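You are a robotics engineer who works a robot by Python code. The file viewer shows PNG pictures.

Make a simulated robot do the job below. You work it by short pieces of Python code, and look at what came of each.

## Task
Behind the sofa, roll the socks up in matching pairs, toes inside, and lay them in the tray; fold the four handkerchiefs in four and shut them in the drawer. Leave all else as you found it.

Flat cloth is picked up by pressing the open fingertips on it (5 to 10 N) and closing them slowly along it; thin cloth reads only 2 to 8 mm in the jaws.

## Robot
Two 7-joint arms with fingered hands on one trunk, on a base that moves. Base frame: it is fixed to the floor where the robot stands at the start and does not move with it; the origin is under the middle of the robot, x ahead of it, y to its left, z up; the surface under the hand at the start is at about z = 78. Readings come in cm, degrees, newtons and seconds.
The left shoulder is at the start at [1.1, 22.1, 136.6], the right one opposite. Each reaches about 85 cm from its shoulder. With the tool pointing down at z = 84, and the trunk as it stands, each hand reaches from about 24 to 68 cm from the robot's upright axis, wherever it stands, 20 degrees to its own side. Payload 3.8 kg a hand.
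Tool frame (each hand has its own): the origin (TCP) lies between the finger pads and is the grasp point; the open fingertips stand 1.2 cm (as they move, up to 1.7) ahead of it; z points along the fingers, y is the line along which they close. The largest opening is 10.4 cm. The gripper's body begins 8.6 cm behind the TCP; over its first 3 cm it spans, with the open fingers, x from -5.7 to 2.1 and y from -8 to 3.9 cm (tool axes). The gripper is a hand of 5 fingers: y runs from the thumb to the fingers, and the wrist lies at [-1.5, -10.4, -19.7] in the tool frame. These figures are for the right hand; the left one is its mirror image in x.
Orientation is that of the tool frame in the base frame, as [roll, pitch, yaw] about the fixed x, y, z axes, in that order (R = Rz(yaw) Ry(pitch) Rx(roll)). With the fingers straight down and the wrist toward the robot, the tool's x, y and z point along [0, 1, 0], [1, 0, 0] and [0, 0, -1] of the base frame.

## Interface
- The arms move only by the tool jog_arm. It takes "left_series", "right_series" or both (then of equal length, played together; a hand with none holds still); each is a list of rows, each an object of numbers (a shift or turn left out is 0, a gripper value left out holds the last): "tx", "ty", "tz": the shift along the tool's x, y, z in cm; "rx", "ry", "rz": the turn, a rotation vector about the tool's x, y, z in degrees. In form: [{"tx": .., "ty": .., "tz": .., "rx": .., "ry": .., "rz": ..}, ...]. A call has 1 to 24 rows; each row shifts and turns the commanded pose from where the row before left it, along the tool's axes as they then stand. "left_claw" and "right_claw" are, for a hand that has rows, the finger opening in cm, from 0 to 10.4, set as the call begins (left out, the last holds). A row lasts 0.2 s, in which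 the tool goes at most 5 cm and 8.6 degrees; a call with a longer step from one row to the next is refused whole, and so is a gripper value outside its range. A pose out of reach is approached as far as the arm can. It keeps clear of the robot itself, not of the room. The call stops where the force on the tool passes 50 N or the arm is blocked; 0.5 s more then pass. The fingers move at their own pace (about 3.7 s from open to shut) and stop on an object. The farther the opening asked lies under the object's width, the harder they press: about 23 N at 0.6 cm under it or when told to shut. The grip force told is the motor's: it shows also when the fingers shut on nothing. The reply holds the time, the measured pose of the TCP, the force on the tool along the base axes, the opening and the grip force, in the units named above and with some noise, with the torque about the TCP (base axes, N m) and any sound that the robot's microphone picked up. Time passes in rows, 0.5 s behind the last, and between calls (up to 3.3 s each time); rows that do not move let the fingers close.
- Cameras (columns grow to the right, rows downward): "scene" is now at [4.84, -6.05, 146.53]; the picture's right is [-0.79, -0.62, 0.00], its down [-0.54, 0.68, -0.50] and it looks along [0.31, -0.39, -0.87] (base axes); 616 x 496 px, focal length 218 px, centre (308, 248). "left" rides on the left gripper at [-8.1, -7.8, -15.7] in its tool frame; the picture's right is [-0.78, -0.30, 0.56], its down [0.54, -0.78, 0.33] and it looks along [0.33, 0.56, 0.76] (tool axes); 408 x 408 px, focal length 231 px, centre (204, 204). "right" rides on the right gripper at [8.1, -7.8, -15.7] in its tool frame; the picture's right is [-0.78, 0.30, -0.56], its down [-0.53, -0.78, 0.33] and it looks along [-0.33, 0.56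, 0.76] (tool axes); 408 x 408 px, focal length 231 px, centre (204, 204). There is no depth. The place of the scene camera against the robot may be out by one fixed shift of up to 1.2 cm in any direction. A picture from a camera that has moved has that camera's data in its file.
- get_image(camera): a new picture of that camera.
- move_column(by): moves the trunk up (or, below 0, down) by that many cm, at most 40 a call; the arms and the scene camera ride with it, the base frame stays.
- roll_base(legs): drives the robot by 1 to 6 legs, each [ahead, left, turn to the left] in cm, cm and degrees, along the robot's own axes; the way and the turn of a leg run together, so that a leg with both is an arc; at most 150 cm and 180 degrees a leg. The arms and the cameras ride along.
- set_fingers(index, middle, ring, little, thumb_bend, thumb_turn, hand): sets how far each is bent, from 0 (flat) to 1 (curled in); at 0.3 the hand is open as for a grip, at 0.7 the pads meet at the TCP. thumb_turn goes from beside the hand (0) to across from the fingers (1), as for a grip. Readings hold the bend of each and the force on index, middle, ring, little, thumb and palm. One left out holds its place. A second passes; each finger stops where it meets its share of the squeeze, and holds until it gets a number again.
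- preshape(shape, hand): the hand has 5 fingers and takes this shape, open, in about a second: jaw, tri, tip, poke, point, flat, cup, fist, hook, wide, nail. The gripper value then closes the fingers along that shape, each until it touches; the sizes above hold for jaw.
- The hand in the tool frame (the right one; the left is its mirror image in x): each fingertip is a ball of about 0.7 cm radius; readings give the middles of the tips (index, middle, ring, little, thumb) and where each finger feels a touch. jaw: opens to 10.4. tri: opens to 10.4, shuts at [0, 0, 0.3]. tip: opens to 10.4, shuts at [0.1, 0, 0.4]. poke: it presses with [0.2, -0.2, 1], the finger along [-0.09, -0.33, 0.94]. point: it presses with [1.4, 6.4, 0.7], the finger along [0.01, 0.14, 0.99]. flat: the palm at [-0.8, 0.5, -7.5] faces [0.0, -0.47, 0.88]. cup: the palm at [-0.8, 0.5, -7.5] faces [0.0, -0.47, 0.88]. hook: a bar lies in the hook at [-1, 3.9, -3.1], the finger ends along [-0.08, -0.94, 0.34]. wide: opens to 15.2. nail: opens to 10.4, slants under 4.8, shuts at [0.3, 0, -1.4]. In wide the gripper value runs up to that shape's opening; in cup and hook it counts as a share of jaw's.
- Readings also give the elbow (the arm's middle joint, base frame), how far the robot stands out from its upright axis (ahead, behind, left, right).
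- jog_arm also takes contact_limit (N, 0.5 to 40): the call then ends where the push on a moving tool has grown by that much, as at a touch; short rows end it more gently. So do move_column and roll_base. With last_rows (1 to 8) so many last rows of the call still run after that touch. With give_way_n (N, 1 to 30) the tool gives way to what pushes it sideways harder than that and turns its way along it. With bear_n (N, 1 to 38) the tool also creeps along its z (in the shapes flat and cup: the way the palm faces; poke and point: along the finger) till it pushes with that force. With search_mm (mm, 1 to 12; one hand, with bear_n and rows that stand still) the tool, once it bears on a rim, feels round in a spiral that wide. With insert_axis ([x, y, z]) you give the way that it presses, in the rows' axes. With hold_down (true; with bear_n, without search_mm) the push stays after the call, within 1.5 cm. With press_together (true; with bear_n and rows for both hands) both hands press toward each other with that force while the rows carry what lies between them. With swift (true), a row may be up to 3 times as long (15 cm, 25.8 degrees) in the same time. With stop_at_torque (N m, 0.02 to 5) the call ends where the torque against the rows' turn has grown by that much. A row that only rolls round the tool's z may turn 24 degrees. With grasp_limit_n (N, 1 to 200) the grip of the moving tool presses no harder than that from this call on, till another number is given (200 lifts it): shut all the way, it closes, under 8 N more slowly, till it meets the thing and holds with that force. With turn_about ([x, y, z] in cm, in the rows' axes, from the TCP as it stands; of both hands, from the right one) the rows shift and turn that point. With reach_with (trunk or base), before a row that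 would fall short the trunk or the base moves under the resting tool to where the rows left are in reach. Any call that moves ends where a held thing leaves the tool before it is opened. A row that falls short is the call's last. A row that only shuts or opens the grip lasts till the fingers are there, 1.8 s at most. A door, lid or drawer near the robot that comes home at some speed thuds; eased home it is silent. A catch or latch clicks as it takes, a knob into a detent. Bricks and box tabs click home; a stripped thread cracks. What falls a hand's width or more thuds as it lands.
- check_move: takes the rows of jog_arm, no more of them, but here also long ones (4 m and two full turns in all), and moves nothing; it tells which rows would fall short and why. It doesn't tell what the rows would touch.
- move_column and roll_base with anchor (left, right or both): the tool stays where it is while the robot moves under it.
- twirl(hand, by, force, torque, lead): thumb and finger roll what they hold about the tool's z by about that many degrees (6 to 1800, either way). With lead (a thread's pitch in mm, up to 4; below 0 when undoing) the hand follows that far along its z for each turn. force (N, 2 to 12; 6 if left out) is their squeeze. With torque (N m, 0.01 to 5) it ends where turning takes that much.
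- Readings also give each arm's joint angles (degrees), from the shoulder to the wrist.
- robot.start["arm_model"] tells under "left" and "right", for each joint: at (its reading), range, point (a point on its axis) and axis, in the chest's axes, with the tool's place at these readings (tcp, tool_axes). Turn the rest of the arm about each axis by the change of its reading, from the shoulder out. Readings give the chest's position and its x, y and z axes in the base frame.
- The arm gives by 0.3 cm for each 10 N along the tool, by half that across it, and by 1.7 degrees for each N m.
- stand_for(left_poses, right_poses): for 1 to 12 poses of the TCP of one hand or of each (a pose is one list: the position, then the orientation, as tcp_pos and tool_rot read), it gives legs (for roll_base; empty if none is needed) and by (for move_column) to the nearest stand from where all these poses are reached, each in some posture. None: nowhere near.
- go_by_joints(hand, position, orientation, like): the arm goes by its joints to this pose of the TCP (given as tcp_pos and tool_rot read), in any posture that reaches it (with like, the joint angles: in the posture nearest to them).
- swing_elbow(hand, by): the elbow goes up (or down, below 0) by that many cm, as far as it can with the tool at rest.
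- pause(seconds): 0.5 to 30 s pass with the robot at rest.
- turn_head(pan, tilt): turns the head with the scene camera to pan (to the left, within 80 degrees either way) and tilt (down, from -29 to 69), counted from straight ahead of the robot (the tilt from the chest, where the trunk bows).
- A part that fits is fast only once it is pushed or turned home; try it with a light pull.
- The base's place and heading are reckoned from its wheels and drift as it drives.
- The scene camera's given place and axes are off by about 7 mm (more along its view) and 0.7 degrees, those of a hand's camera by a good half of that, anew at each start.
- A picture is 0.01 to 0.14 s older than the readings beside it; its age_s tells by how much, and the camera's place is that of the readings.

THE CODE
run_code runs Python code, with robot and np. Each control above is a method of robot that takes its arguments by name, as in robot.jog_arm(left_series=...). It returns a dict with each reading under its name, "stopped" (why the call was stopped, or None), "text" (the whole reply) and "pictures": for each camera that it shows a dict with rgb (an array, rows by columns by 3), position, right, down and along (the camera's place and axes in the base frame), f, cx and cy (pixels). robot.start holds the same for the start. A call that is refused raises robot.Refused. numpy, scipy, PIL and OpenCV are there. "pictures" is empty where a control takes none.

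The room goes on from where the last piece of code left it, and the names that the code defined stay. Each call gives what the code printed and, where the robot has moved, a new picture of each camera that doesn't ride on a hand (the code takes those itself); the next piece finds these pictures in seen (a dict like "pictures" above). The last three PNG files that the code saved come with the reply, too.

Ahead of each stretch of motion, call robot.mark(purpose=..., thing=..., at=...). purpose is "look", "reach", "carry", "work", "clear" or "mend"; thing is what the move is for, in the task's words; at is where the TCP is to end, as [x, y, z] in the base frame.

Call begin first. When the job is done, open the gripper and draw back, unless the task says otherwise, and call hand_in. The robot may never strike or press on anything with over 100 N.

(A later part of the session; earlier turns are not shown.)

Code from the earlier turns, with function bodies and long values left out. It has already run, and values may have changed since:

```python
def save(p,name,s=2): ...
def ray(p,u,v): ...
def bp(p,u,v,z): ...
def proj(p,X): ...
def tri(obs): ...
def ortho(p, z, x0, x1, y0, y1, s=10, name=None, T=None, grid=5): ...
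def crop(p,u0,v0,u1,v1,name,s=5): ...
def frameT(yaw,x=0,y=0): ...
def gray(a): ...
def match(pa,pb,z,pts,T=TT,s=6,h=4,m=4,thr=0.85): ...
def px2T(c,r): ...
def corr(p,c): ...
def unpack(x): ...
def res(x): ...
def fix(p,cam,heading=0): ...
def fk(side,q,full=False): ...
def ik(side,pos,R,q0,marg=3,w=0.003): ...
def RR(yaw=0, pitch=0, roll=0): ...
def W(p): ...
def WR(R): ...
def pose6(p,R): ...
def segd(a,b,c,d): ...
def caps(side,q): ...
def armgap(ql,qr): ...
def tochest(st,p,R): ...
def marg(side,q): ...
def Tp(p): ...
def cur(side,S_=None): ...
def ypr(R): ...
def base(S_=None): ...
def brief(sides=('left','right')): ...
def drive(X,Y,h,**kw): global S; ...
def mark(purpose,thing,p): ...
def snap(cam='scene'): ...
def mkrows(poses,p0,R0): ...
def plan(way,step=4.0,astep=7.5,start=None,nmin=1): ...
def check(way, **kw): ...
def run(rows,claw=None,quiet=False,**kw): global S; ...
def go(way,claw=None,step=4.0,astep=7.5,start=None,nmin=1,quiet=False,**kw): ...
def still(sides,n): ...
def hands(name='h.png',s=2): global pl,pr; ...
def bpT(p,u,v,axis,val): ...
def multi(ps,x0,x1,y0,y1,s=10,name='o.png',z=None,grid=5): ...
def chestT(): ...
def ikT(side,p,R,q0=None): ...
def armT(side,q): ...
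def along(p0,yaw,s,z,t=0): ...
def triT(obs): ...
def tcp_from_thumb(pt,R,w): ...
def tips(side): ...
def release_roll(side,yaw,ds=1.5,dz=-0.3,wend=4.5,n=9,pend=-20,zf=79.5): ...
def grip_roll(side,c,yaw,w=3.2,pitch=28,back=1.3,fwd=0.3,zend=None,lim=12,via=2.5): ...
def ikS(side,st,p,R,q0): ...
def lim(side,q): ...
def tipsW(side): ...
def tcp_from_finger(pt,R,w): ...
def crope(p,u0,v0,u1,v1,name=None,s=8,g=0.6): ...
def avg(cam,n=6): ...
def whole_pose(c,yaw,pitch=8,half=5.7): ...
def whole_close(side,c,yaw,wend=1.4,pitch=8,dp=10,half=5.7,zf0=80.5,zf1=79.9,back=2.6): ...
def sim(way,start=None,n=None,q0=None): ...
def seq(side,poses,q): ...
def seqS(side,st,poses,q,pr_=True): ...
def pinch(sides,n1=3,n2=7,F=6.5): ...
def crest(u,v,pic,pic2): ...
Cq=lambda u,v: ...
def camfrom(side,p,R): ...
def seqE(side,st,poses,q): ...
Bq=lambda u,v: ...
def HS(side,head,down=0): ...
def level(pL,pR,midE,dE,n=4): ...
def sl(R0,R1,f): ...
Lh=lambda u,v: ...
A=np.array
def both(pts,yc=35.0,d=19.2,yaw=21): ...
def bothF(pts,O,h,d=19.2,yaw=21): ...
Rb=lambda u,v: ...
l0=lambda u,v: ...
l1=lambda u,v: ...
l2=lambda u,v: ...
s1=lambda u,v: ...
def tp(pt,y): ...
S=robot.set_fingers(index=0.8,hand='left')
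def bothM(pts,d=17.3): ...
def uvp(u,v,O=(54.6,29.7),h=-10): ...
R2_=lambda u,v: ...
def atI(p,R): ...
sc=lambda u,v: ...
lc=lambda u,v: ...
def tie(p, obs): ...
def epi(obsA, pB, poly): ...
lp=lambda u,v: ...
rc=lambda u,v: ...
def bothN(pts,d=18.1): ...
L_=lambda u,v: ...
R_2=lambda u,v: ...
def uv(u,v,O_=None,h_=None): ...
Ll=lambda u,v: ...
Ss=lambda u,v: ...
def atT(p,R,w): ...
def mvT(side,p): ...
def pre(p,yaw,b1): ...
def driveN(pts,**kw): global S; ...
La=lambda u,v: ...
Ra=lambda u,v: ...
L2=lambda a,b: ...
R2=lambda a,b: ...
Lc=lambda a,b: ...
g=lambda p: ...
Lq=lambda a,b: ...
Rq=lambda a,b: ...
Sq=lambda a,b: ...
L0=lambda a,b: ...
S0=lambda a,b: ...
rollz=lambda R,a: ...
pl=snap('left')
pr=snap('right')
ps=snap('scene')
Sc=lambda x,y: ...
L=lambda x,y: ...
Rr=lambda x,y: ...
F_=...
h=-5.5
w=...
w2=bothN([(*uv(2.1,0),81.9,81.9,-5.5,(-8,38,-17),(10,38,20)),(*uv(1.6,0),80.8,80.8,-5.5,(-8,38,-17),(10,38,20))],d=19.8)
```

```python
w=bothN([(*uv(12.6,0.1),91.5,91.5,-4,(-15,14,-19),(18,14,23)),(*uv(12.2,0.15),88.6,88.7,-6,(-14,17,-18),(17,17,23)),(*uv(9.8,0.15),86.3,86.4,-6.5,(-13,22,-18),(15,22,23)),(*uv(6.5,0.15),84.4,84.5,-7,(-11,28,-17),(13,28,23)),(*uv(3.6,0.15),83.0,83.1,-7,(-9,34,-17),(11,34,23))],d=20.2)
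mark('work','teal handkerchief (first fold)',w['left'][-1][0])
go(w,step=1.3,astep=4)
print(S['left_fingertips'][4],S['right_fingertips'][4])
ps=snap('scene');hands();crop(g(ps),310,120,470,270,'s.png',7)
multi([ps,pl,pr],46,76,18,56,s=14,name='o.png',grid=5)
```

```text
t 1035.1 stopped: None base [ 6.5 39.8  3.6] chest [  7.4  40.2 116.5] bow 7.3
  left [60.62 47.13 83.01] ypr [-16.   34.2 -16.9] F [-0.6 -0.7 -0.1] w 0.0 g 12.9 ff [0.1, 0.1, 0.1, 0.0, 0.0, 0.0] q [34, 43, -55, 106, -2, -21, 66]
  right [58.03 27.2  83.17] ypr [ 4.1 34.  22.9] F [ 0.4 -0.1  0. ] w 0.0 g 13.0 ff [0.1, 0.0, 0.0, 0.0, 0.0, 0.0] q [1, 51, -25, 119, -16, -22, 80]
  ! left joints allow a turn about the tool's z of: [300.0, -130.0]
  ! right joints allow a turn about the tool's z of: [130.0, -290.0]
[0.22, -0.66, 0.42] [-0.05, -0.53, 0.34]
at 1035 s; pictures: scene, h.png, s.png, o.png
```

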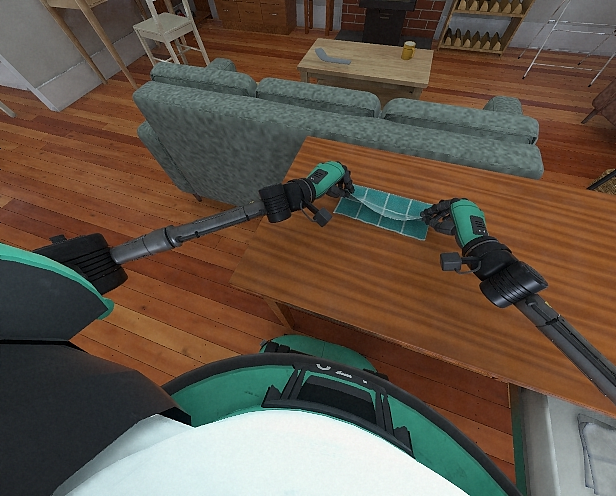

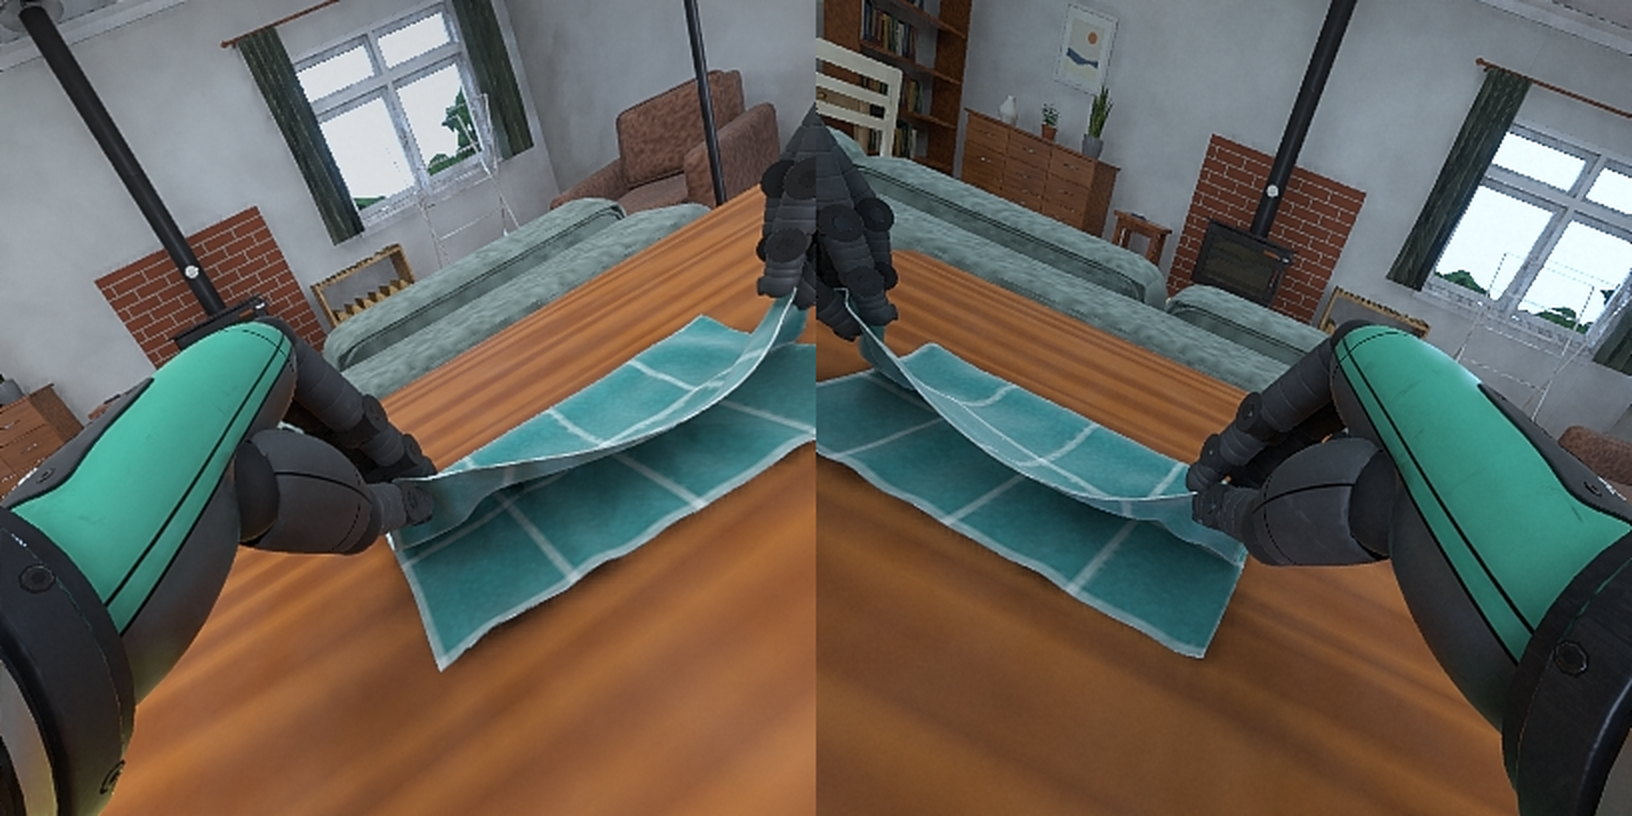

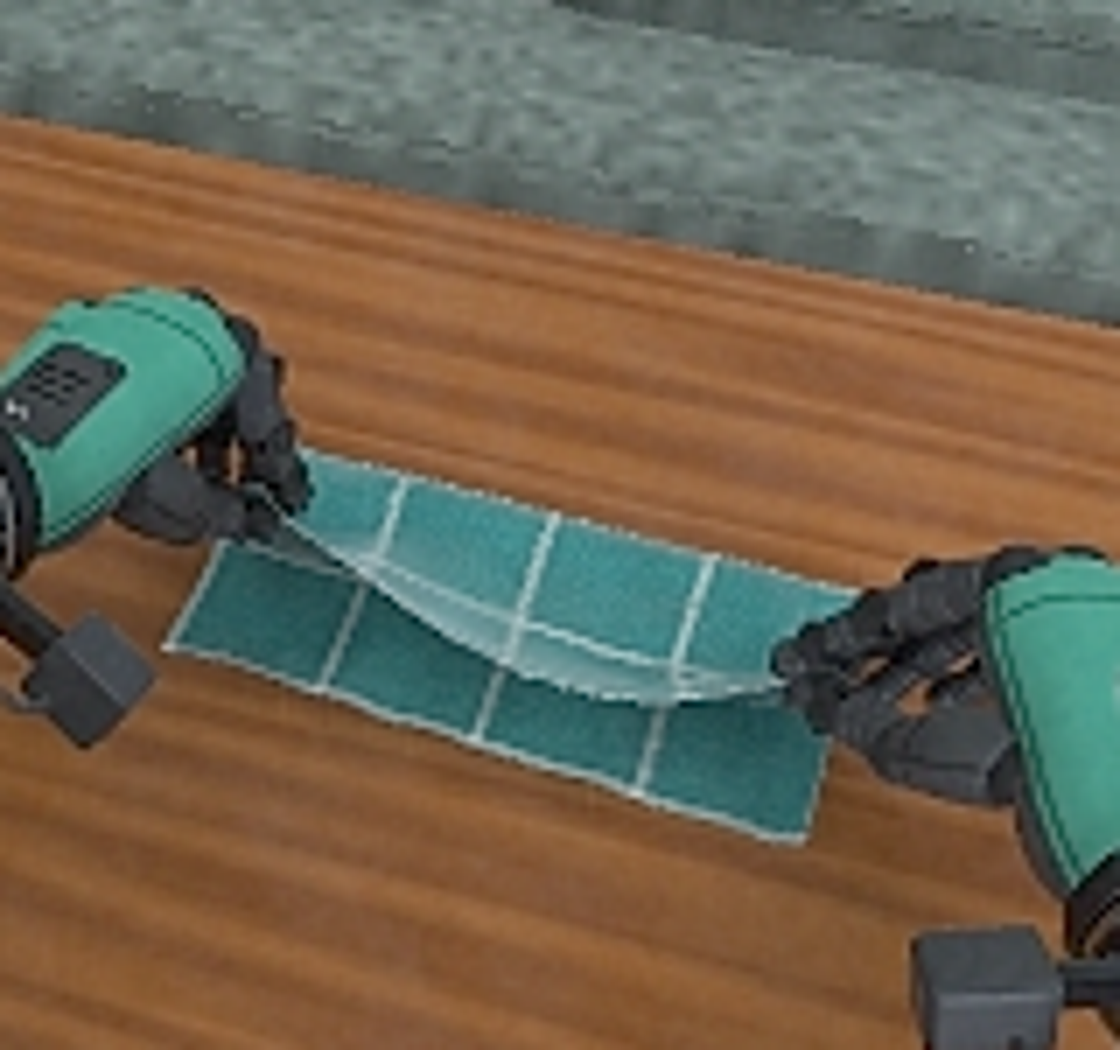

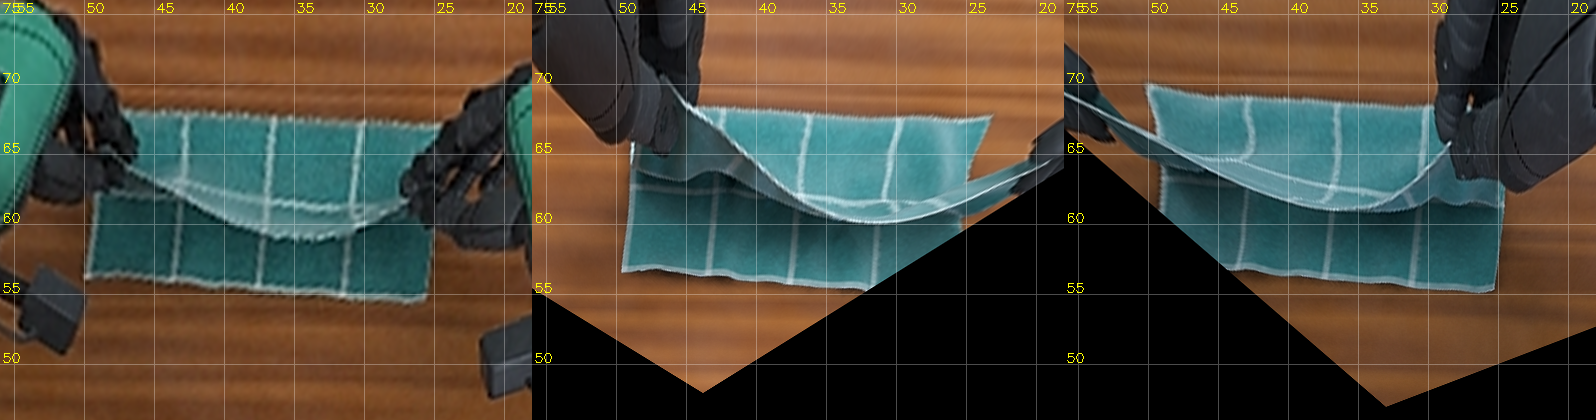

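```python
w2=bothN([(*uv(2.1,0.15),81.9,81.9,-7.3,(-8,38,-16),(10,38,22)),(*uv(1.35,0.15),80.85,80.85,-7.3,(-8,39,-15),(10,39,21))],d=20.3)
go(w2,step=1.0,astep=4)
ps=snap('scene');hands();crop(g(ps),310,120,470,270,'s.png',7)
multi([ps,pl,pr],46,76,18,56,s=14,name='o.png',grid=5)
print(tips('left').round(1),tips('right').round(1))
```

```text
t 1036.4 stopped: None base [ 6.5 39.8  3.6] chest [  7.3  40.2 116.5] bow 7.3
  left [58.21 47.47 80.88] ypr [-14.9  38.9 -15.4] F [-0.5 -0.4 -0.1] w 0.0 g 13.0 ff [0.1, 0.0, 0.0, 0.0, 0.0, 0.0] q [19, 39, -46, 108, -20, -18, 70]
  right [55.67 27.34 80.8 ] ypr [ 2.3 38.7 21.1] F [ 0.3 -0.1  0.3] w 0.0 g 12.8 ff [0.1, 0.1, 0.1, 0.0, 0.0, 0.0] q [-11, 38, -18, 119, -33, -17, 79]
  ! left joints allow a turn about the tool's z of: [300.0, -90.0]
  ! right joints allow a turn about the tool's z of: [80.0, -270.0]
[[58.5 46.6 80.8]
 [59.2 48.3 80.6]
 [59.4 50.  80.3]
 [59.5 51.7 81. ]
 [58.  47.6 80.1]] [[55.9 28.2 80.9]
 [56.4 26.5 80.2]
 [56.4 24.7 80. ]
 [56.2 23.  80.6]
 [55.5 27.4 80.2]]
at 1037 s; pictures: scene, h.png, s.png, o.png
```

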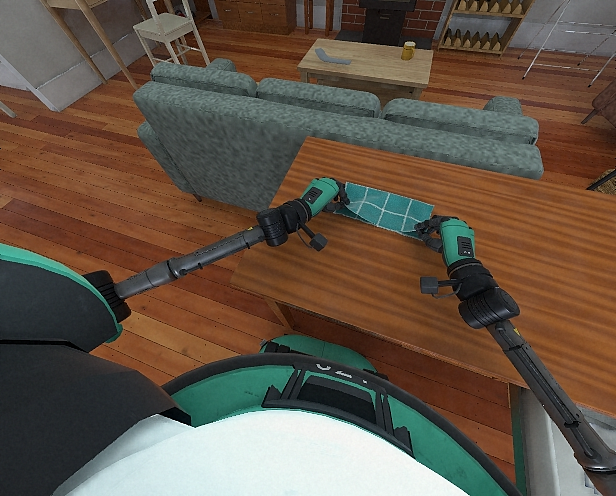

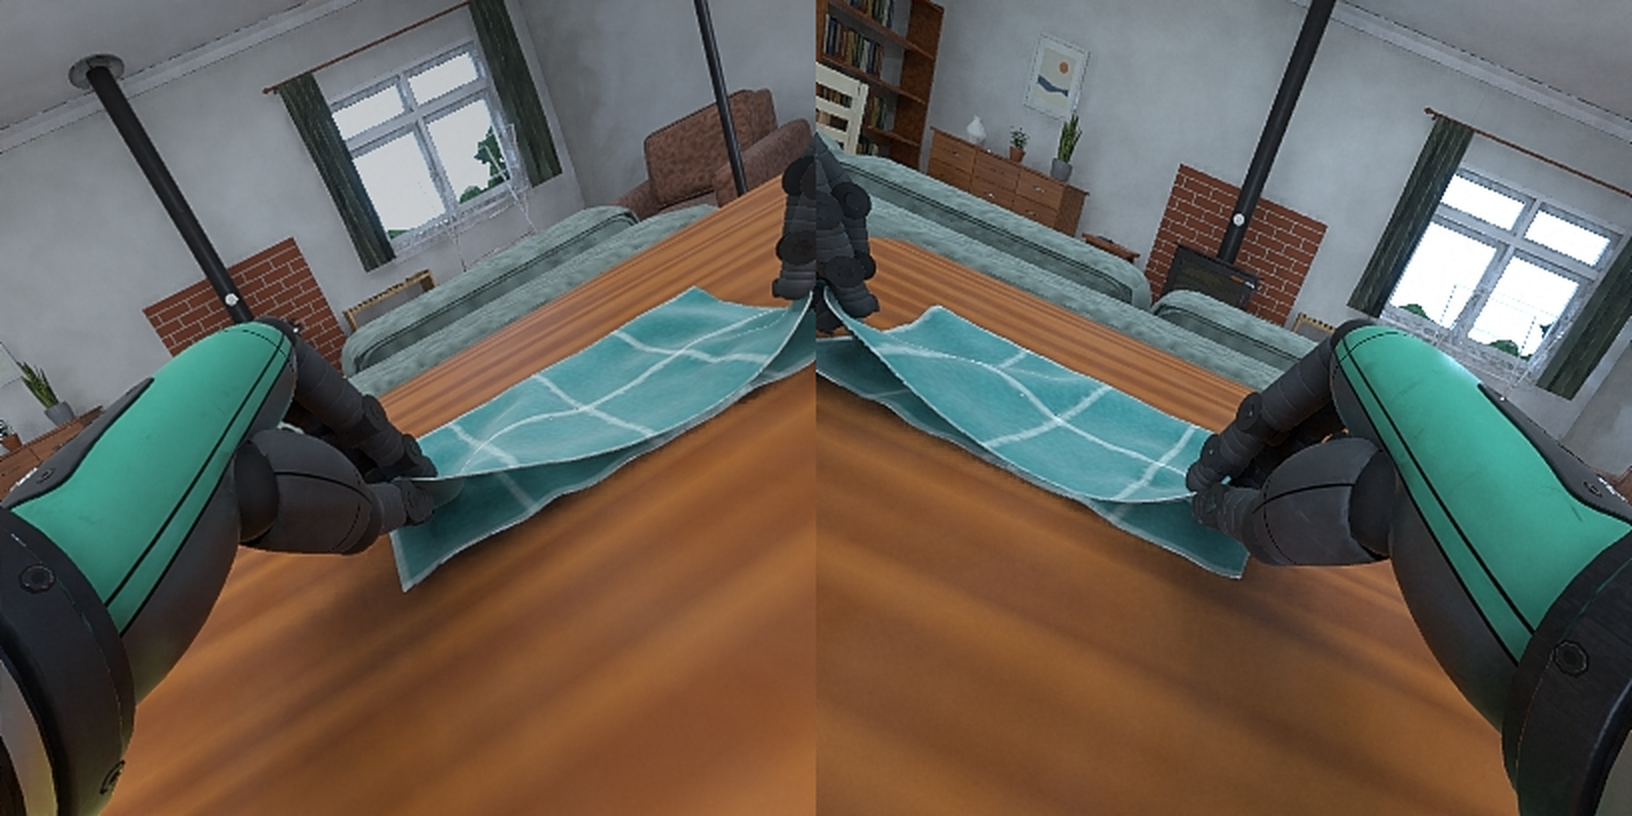

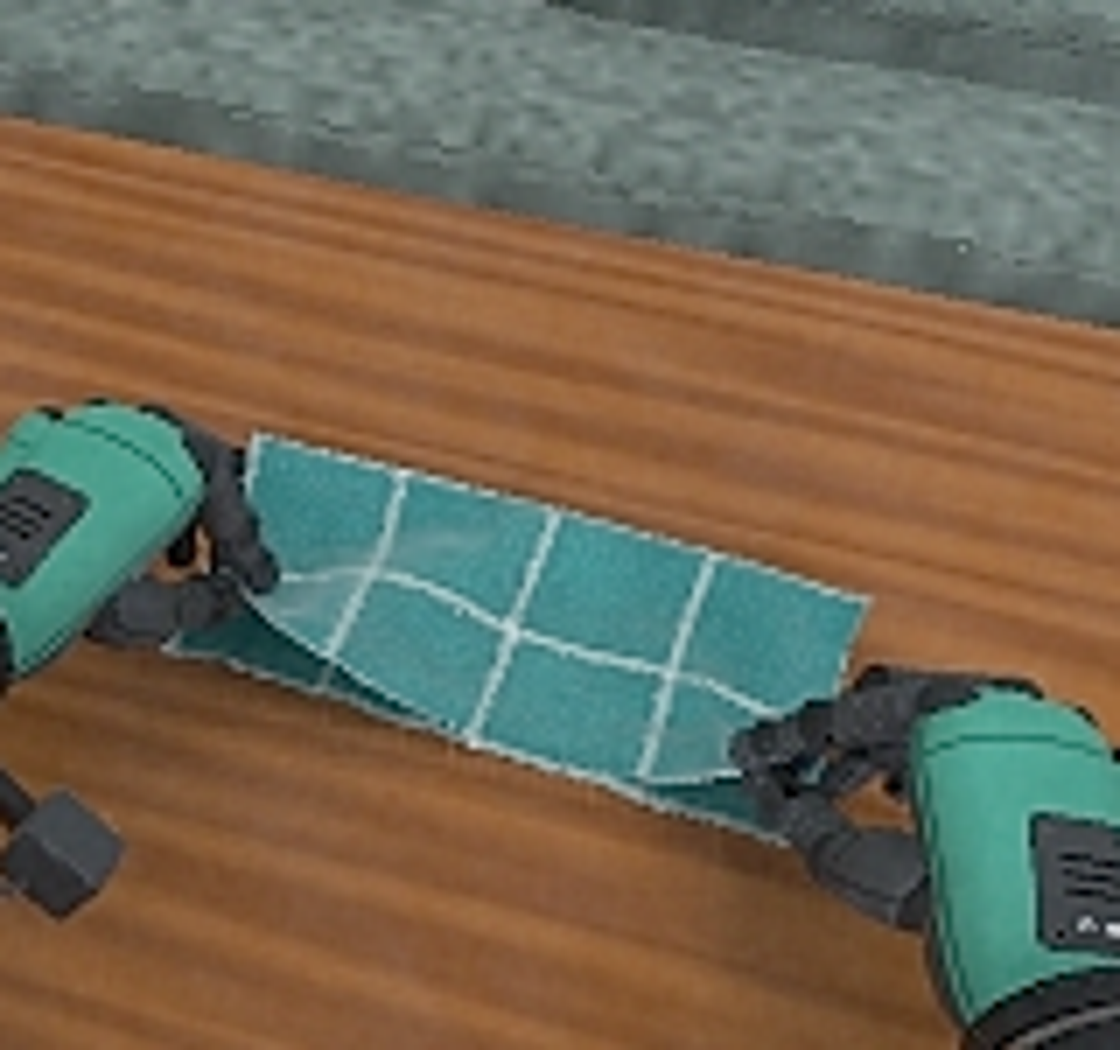

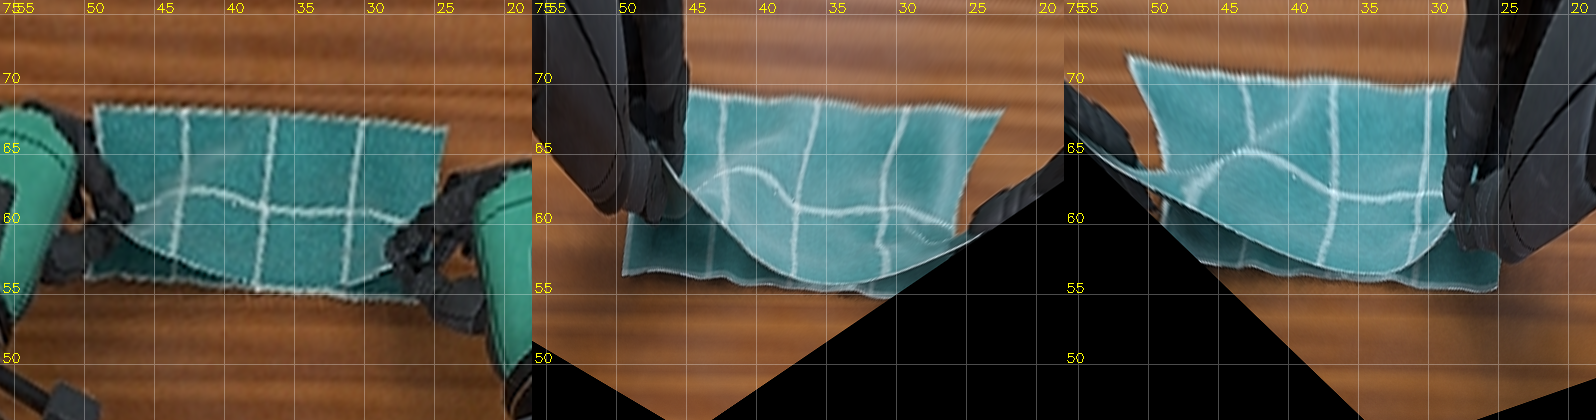

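```python
pL,RL=cur('left');pR,R_=cur('right')
eu=A([np.cos(np.radians(h)),np.sin(np.radians(h)),0]);ev=A([-eu[1],eu[0],0]);ez=A([0,0,1.])
mark('clear','teal handkerchief',pL-5*eu+6*ez)
go({'left':[(pL+0.15*ez,RL)],'right':[(pR+0.15*ez,R_)]},claw={'left':2.3,'right':2.3},nmin=3,quiet=True)
way={'left':[(pL-0.8*eu+0.3*ez,RL),(pL-2.8*eu+0.9*ez+0.2*ev,RL),(pL-4.6*eu+3*ez+0.4*ev,RR(-18,32,-13)),(pL-4.8*eu+6.5*ez,RR(-26,22,-10))],
     'right':[(pR-0.8*eu+0.3*ez,R_),(pR-2.8*eu+0.9*ez-0.2*ev,R_),(pR-4.2*eu+3*ez-0.8*ev,RR(6,32,18)),(pR-3.8*eu+7*ez-3*ev,RR(14,20,14))]}
go(way,step=1.1,astep=5)
ps=snap('scene');hands();crop(g(ps),310,120,470,270,'s.png',7)
multi([ps,pl,pr],46,76,18,56,s=14,name='o.png',grid=5)
```

```text
t 1040.8 stopped: None base [ 6.5 39.8  3.6] chest [  7.3  40.2 116.6] bow 7.2
  left [53.32 47.92 87.36] ypr [-26.   22.1  -9.8] F [-0.4 -0.3 -0.2] w 2.45 g 0.1 ff [0.0, 0.0, 0.0, 0.0, 0.0, 0.1] q [46, 56, -64, 125, 25, -37, 51]
  right [51.58 24.76 87.84] ypr [14.1 20.1 14. ] F [0.4 0.1 0.1] w 2.14 g 0.0 ff [0.0, 0.1, 0.0, 0.1, 0.0, 0.0] q [1, 79, -22, 137, 16, -33, 72]
  ! left joints allow a turn about the tool's z of: [20.0, -90.0]
  ! right joints allow a turn about the tool's z of: [80.0, -20.0]
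at 1041 s; pictures: scene, h.png, s.png, o.png
```

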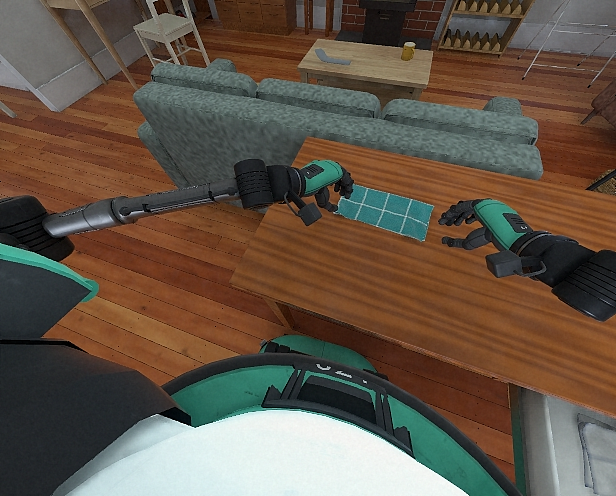

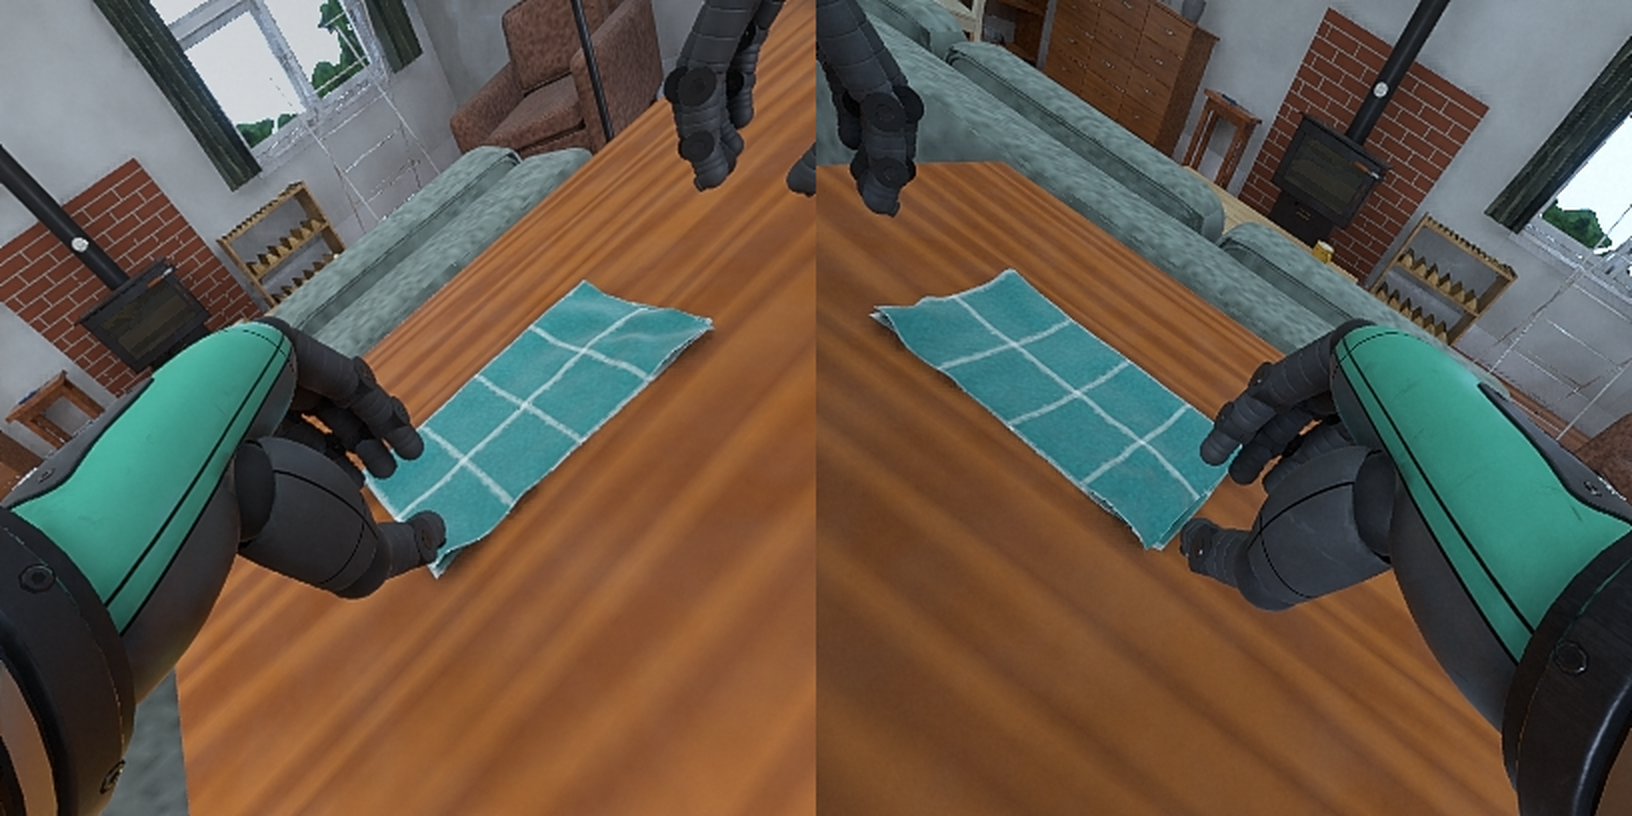

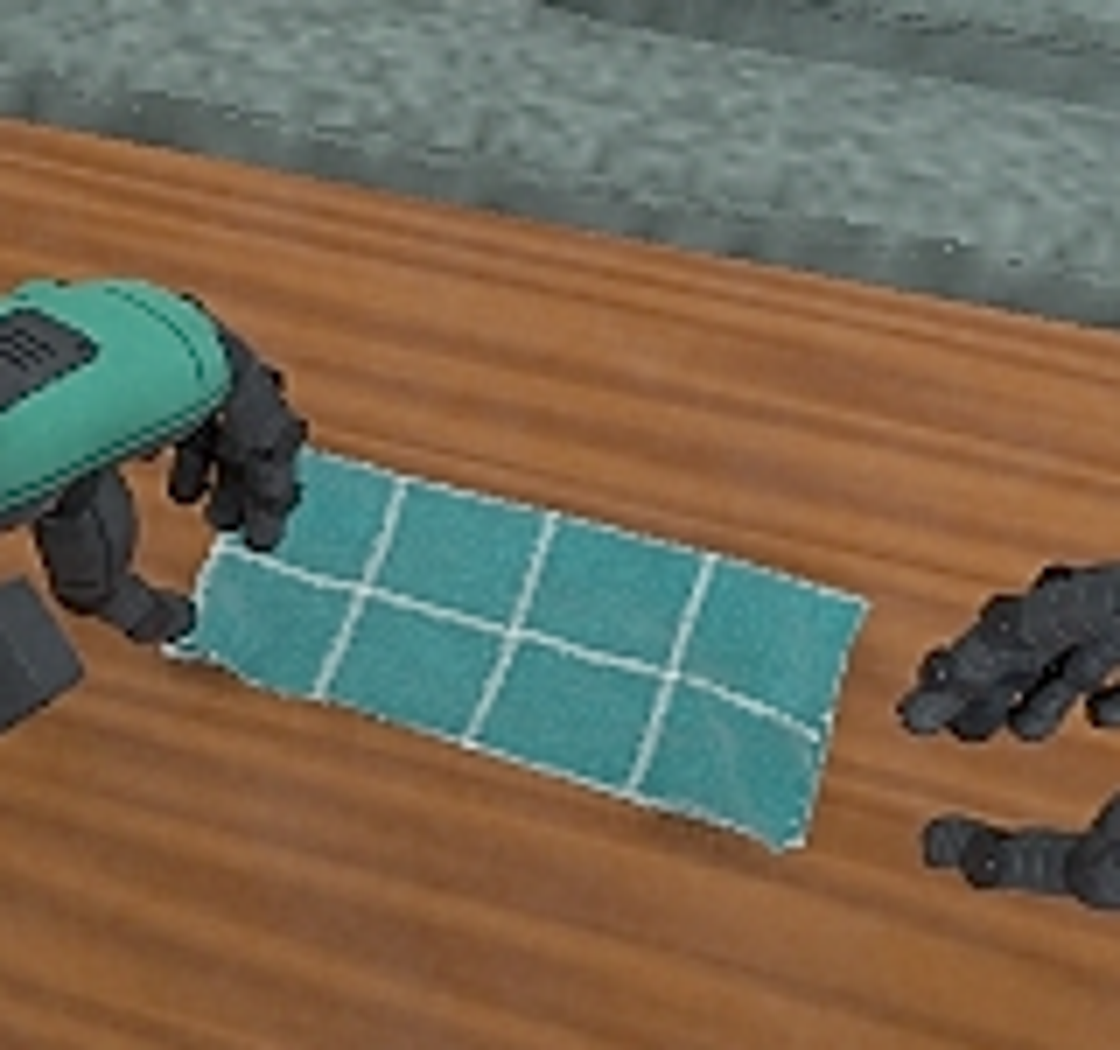

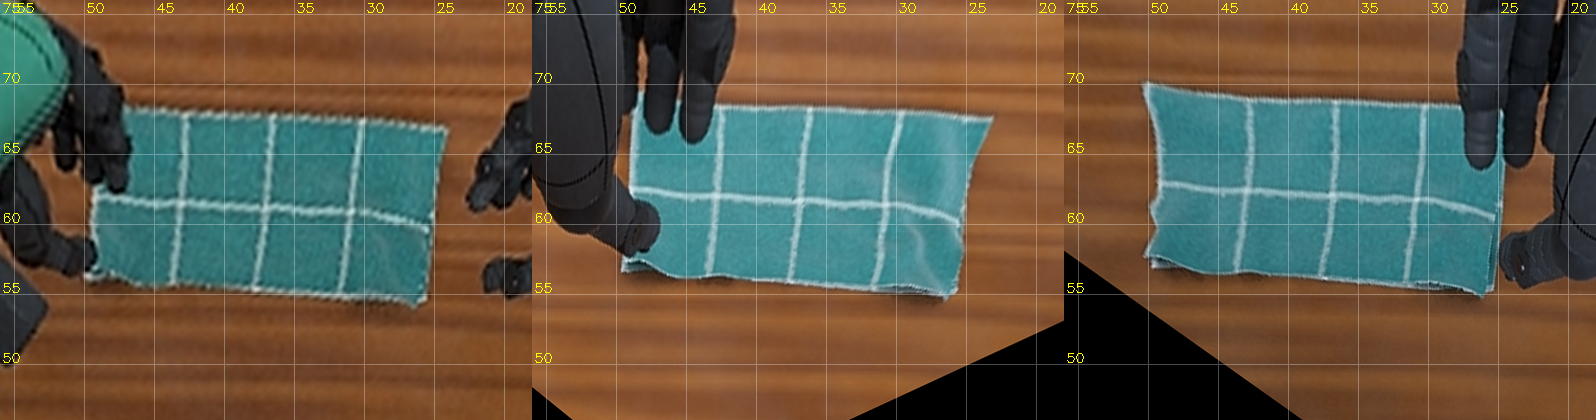

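```python
ps=avg('scene',3)
Sc=lambda x,y:(ps,310+x/7,120+y/7);L=lambda x,y:(pl,x/2,y/2);Rr=lambda x,y:(pr,(x-816)/2,y/2)
F_={'fold12':[Sc(552,514),L(477,375),Rr(1127,363)],'m12':[Sc(513,633),L(526,403),Rr(1076,392)],'hem12':[Sc(469,743),L(583,441),Rr(1009,426)],'m6':[Sc(362,591),L(462,462),Rr(1013,344)],'m18':[Sc(674,676),L(582,349),Rr(1142,443)]}
for k,v in F_.items(): print(k,triT(v),[bpT(*x,2,78.5).round(1)[:2] for x in v])
b2=(-19.6,-20,0)
pR_,yR=pre((16,-57,93),62,b2);print(pR_,yR)
PR,R_=cur('right')
RB=RR(-94.5,0,0)
way={'left':[(A([57.5,43,86.5]),RR(-58,10,-5)),(A([62.2,37.2,83.5]),RB)],'right':[(PR+(pR_-PR)*f,sl(R_,RR(yR,-2),f)) for f in (0.3,0.6)]}
Q=sim(way,n=2)
Q2=sim({'left':[(A([62.3,37.1,79.1]),RB),(A([62.3,37.1,86]),RB),(A([60,37.5,93]),RB)]},start={'left':way['left'][-1]},q0=Q,n=1)
```

```text
fold12 (array([67.55, 36.44, 78.36]), np.float64(1.1)) [array([67.1, 36.7]), array([67.4, 36.4]), array([67.6, 36.3])]
m12 (array([61.45, 36.91, 78.09]), np.float64(2.0)) [array([60.6, 37.2]), array([61.1, 37. ]), array([61.5, 36.7])]
hem12 (array([55.92, 37.63, 77.78]), np.float64(2.0)) [array([55. , 37.9]), array([55.4, 37.9]), array([55.7, 37.3])]
m6 (array([62.04, 43.05, 77.8 ]), np.float64(1.8)) [array([60.9, 43.2]), array([61.4, 43.2]), array([61.8, 42.6])]
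m18 (array([61.29, 30.81, 78.02]), np.float64(1.3)) [array([60.4, 31. ]), array([61. , 31.2]), array([61.1, 30.7])]
[44.33371597  5.14456358 93.        ] 65.6
 0 l [54. 47. 87.] e0.0 24j4 [ 54  54 -68 120  38 -36  38] r [51. 23. 88.] e0.0 8j4 [  0  87 -21 136  17 -27  75] gap 19.1
 2 l [56. 45. 87.] e0.0 35j4 [ 64  47 -74 109  64 -37  10] r [50. 21. 89.] e0.0 9j4 [  3 101 -25 135  17 -16  79] gap 19.6
 4 l [58. 43. 86.] e0.0 48j4 [ 68  38 -73  96  82 -46 -14] r [49. 19. 89.] e0.0 10j4 [  4 111 -27 134  19  -5  79] gap 20.1
 6 l [60. 41. 86.] e0.0 50j2 [ 71  27 -73  81  91 -54 -35] r [48. 16. 90.] e0.0 12j4 [  4 119 -29 132  18   5  79] gap 20.7
 8 l [61. 38. 84.] e0.0 38j2 [ 74  15 -73  64  96 -64 -54] r [48. 14. 91.] e0.0 15j4 [  4 124 -30 129  16  13  78] gap 21.4
 9 l [62. 37. 83.] e0.0 31j2 [ 76   8 -73  52  97 -68 -64] r [47. 13. 91.] e0.0 16j4 [  4 127 -31 128  15  17  78] gap 21.8
 0 l [62. 37. 79.] e0.0 28j2 [ 73   5 -74  46  97 -66 -69] gap 23.1
 1 l [62. 37. 81.] e0.0 29j2 [ 74   6 -73  49  97 -67 -66] gap 22.4
 2 l [62. 37. 86.] e0.0 31j2 [ 77   8 -73  54  98 -70 -61] gap 21.3
 3 l [62. 37. 90.] e0.0 34j2 [ 80  11 -72  60  98 -72 -57] gap 20.7
 4 l [60. 38. 93.] e0.0 38j2 [ 82  15 -71  68  99 -73 -51] gap 20.2
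 4 l [60. 38. 93.] e0.0 38j2 [ 82  15 -71  68  99 -73 -51] gap 20.2
at 1041 s; pictures: none, as the robot has not moved
```

```python
way={'left':[(A([57.5,43,86.5]),RR(-58,10,-5)),(A([62.2,37.0,82.5]),RB)],'right':[(A([52,20,89]),RR(30,14,9)),(A([51,13,91]),RR(50,6,3))]}
r=plan(way);print(robot.check_move(left_series=r['left'],right_series=r['right'])['text'][:120])
mark('reach','teal handkerchief (second fold)',(62.3,36.9,79.1))
go(way,claw={'left':5.6},step=3,astep=7.5)
hands();ps=avg('scene',2);multi([ps,pl,pr],46,76,18,56,s=14,name='o.png',grid=5);print(tips('left').round(1))
```

```text
every row is in reach
left fingertips at the last pose, as now bent (base frame): [[69.7, 12.4, 82.3], [71.3, 11.8, 82.2
t 1043.2 stopped: None base [ 6.5 39.8  3.6] chest [  7.3  40.1 116.6] bow 7.2
  left [62.29 36.96 82.56] ypr [-94.7   0.1   0. ] F [-0.4 -0.5 -0.4] w 5.53 g 0.0 ff [0.0, 0.0, 0.0, 0.0, 0.1, 0.1] q [77, 7, -78, 51, 102, -66, -66]
  right [51.03 12.99 90.97] ypr [50.   5.8  3.2] F [ 0.2 -0.2  0.4] w 2.14 g 0.0 ff [0.1, 0.1, 0.1, 0.1, 0.1, 0.0] q [20, 100, -29, 119, 121, -35, -40]
  ! left joints allow a turn about the tool's z of: [20.0, -170.0]
  ! right joints allow a turn about the tool's z of: [20.0, -160.0]
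[[61.4 33.5 82.1]
 [63.1 33.3 82.2]
 [64.8 33.2 82.5]
 [66.2 32.9 83.7]
 [62.5 40.6 82.3]]
at 1043 s; pictures: scene, h.png, o.png
```

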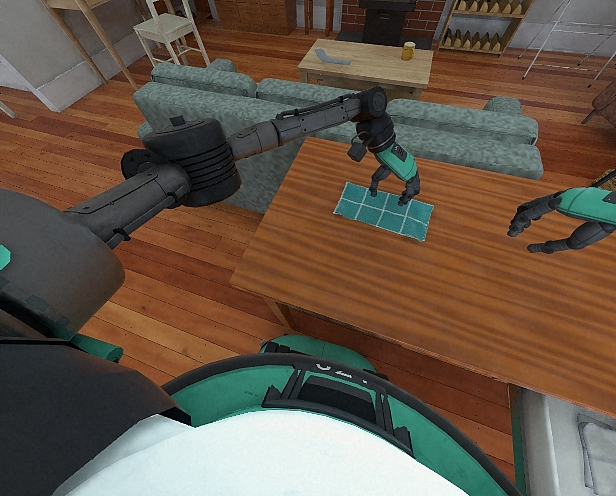

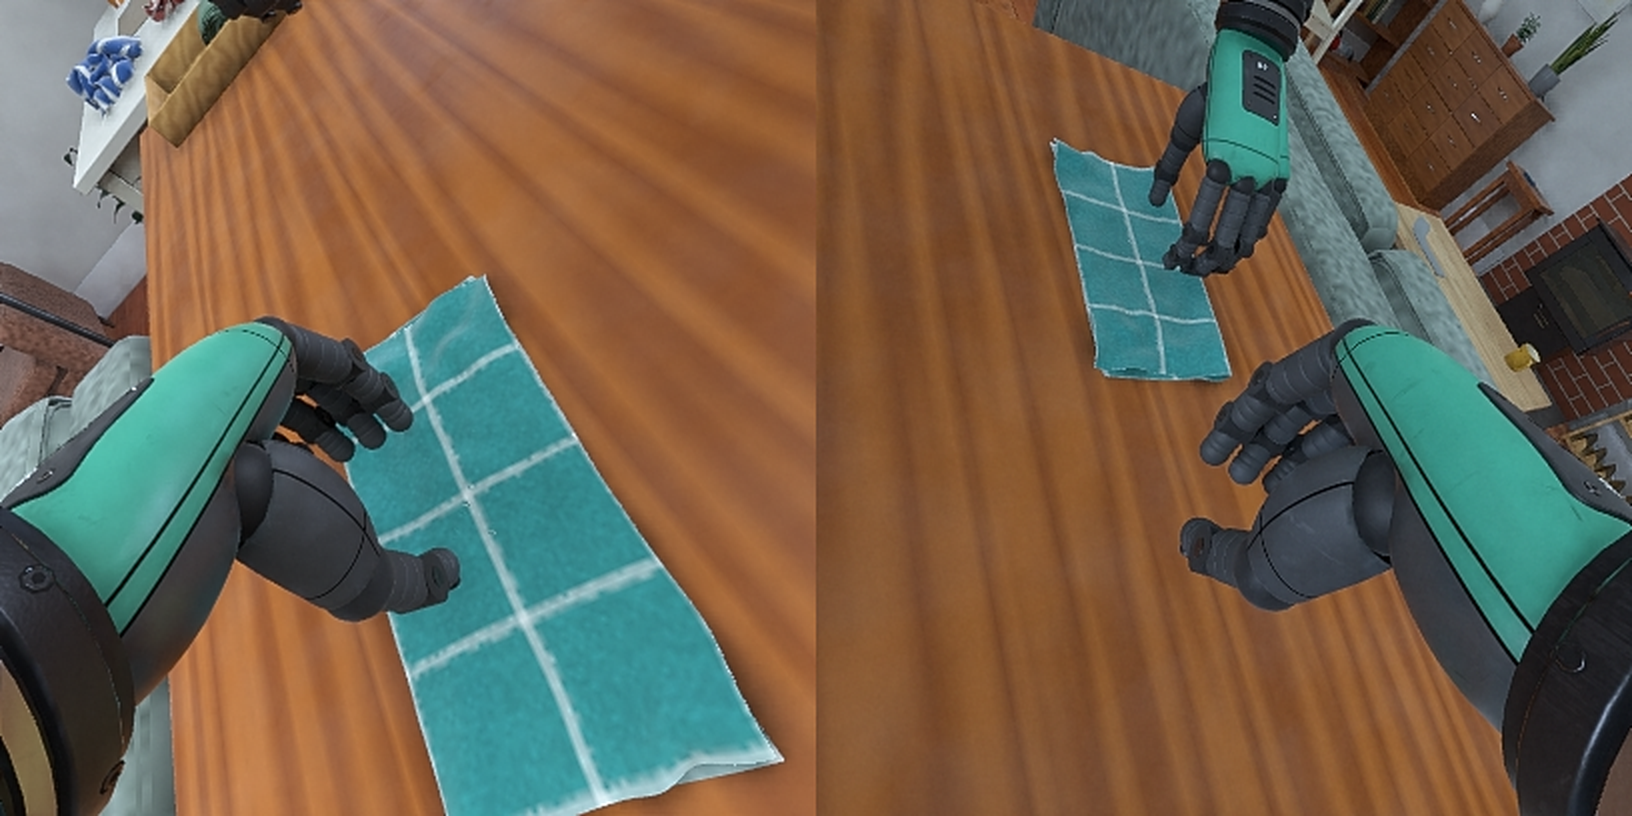

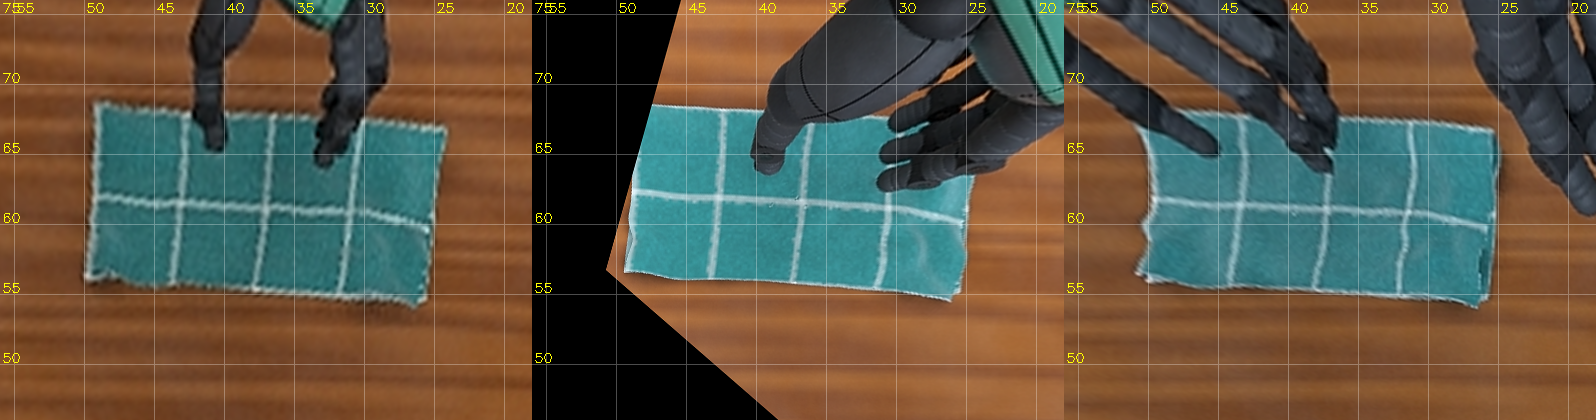

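```python
RB=RR(-95,0,0)
go({'left':[(A([62.4,36.75,79.8]),RB)]},step=1.6,quiet=True,grasp_limit_n=19)
mark('work','teal handkerchief (second fold)',(62.4,36.75,79))
pinch(['left'],F=9,n2=9)
print(S['left_fingertips'])
go({'left':[(A([62.4,36.75,82.0]),RB)]},step=1.0,grasp_limit_n=14)
print(S['left_fingertips'])
hands();ps=avg('scene',2);crop(ps,325,160,445,255,'s.png',9);crop(pr,105,55,225,205,'r.png',7)
```

```text
contact z [np.float64(79.09)]
t 1049.4 stopped: None base [ 6.5 39.8  3.6] chest [  7.2  40.2 116.6] bow 7.2
  left [62.47 36.73 79.18] ypr [-95.    0.1   0.5] F [-1.1  0.1  9.9] w 0.0 g 19.3 ff [0.0, 0.0, 0.1, 0.1, 0.1, 0.0] q [74, 4, -77, 44, 101, -64, -70]
  ! left joints allow a turn about the tool's z of: [10.0, -160.0]
[[-0.3, 0.49, 0.48], [1.16, 0.33, 0.44], [2.82, -0.1, -0.04], [4.29, 0.2, -1.09], [0.11, -0.97, 0.36]]
t 1051.2 stopped: None base [ 6.5 39.8  3.6] chest [  7.3  40.2 116.6] bow 7.2
  left [62.28 36.78 81.58] ypr [-95.   -0.3  -0.3] F [-0.2  0.  -0.4] w 0.0 g 14.2 ff [0.0, 0.1, 0.0, 0.1, 0.1, 0.0] q [76, 6, -76, 48, 100, -66, -67]
  ! left joints allow a turn about the tool's z of: [10.0, -160.0]
[[-0.72, 0.52, 0.53], [1.11, 0.41, 0.51], [2.82, -0.1, -0.04], [4.29, 0.2, -1.09], [-0.03, -1.0, 0.39]]
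at 1053 s; pictures: scene, h.png, s.png, r.png
```

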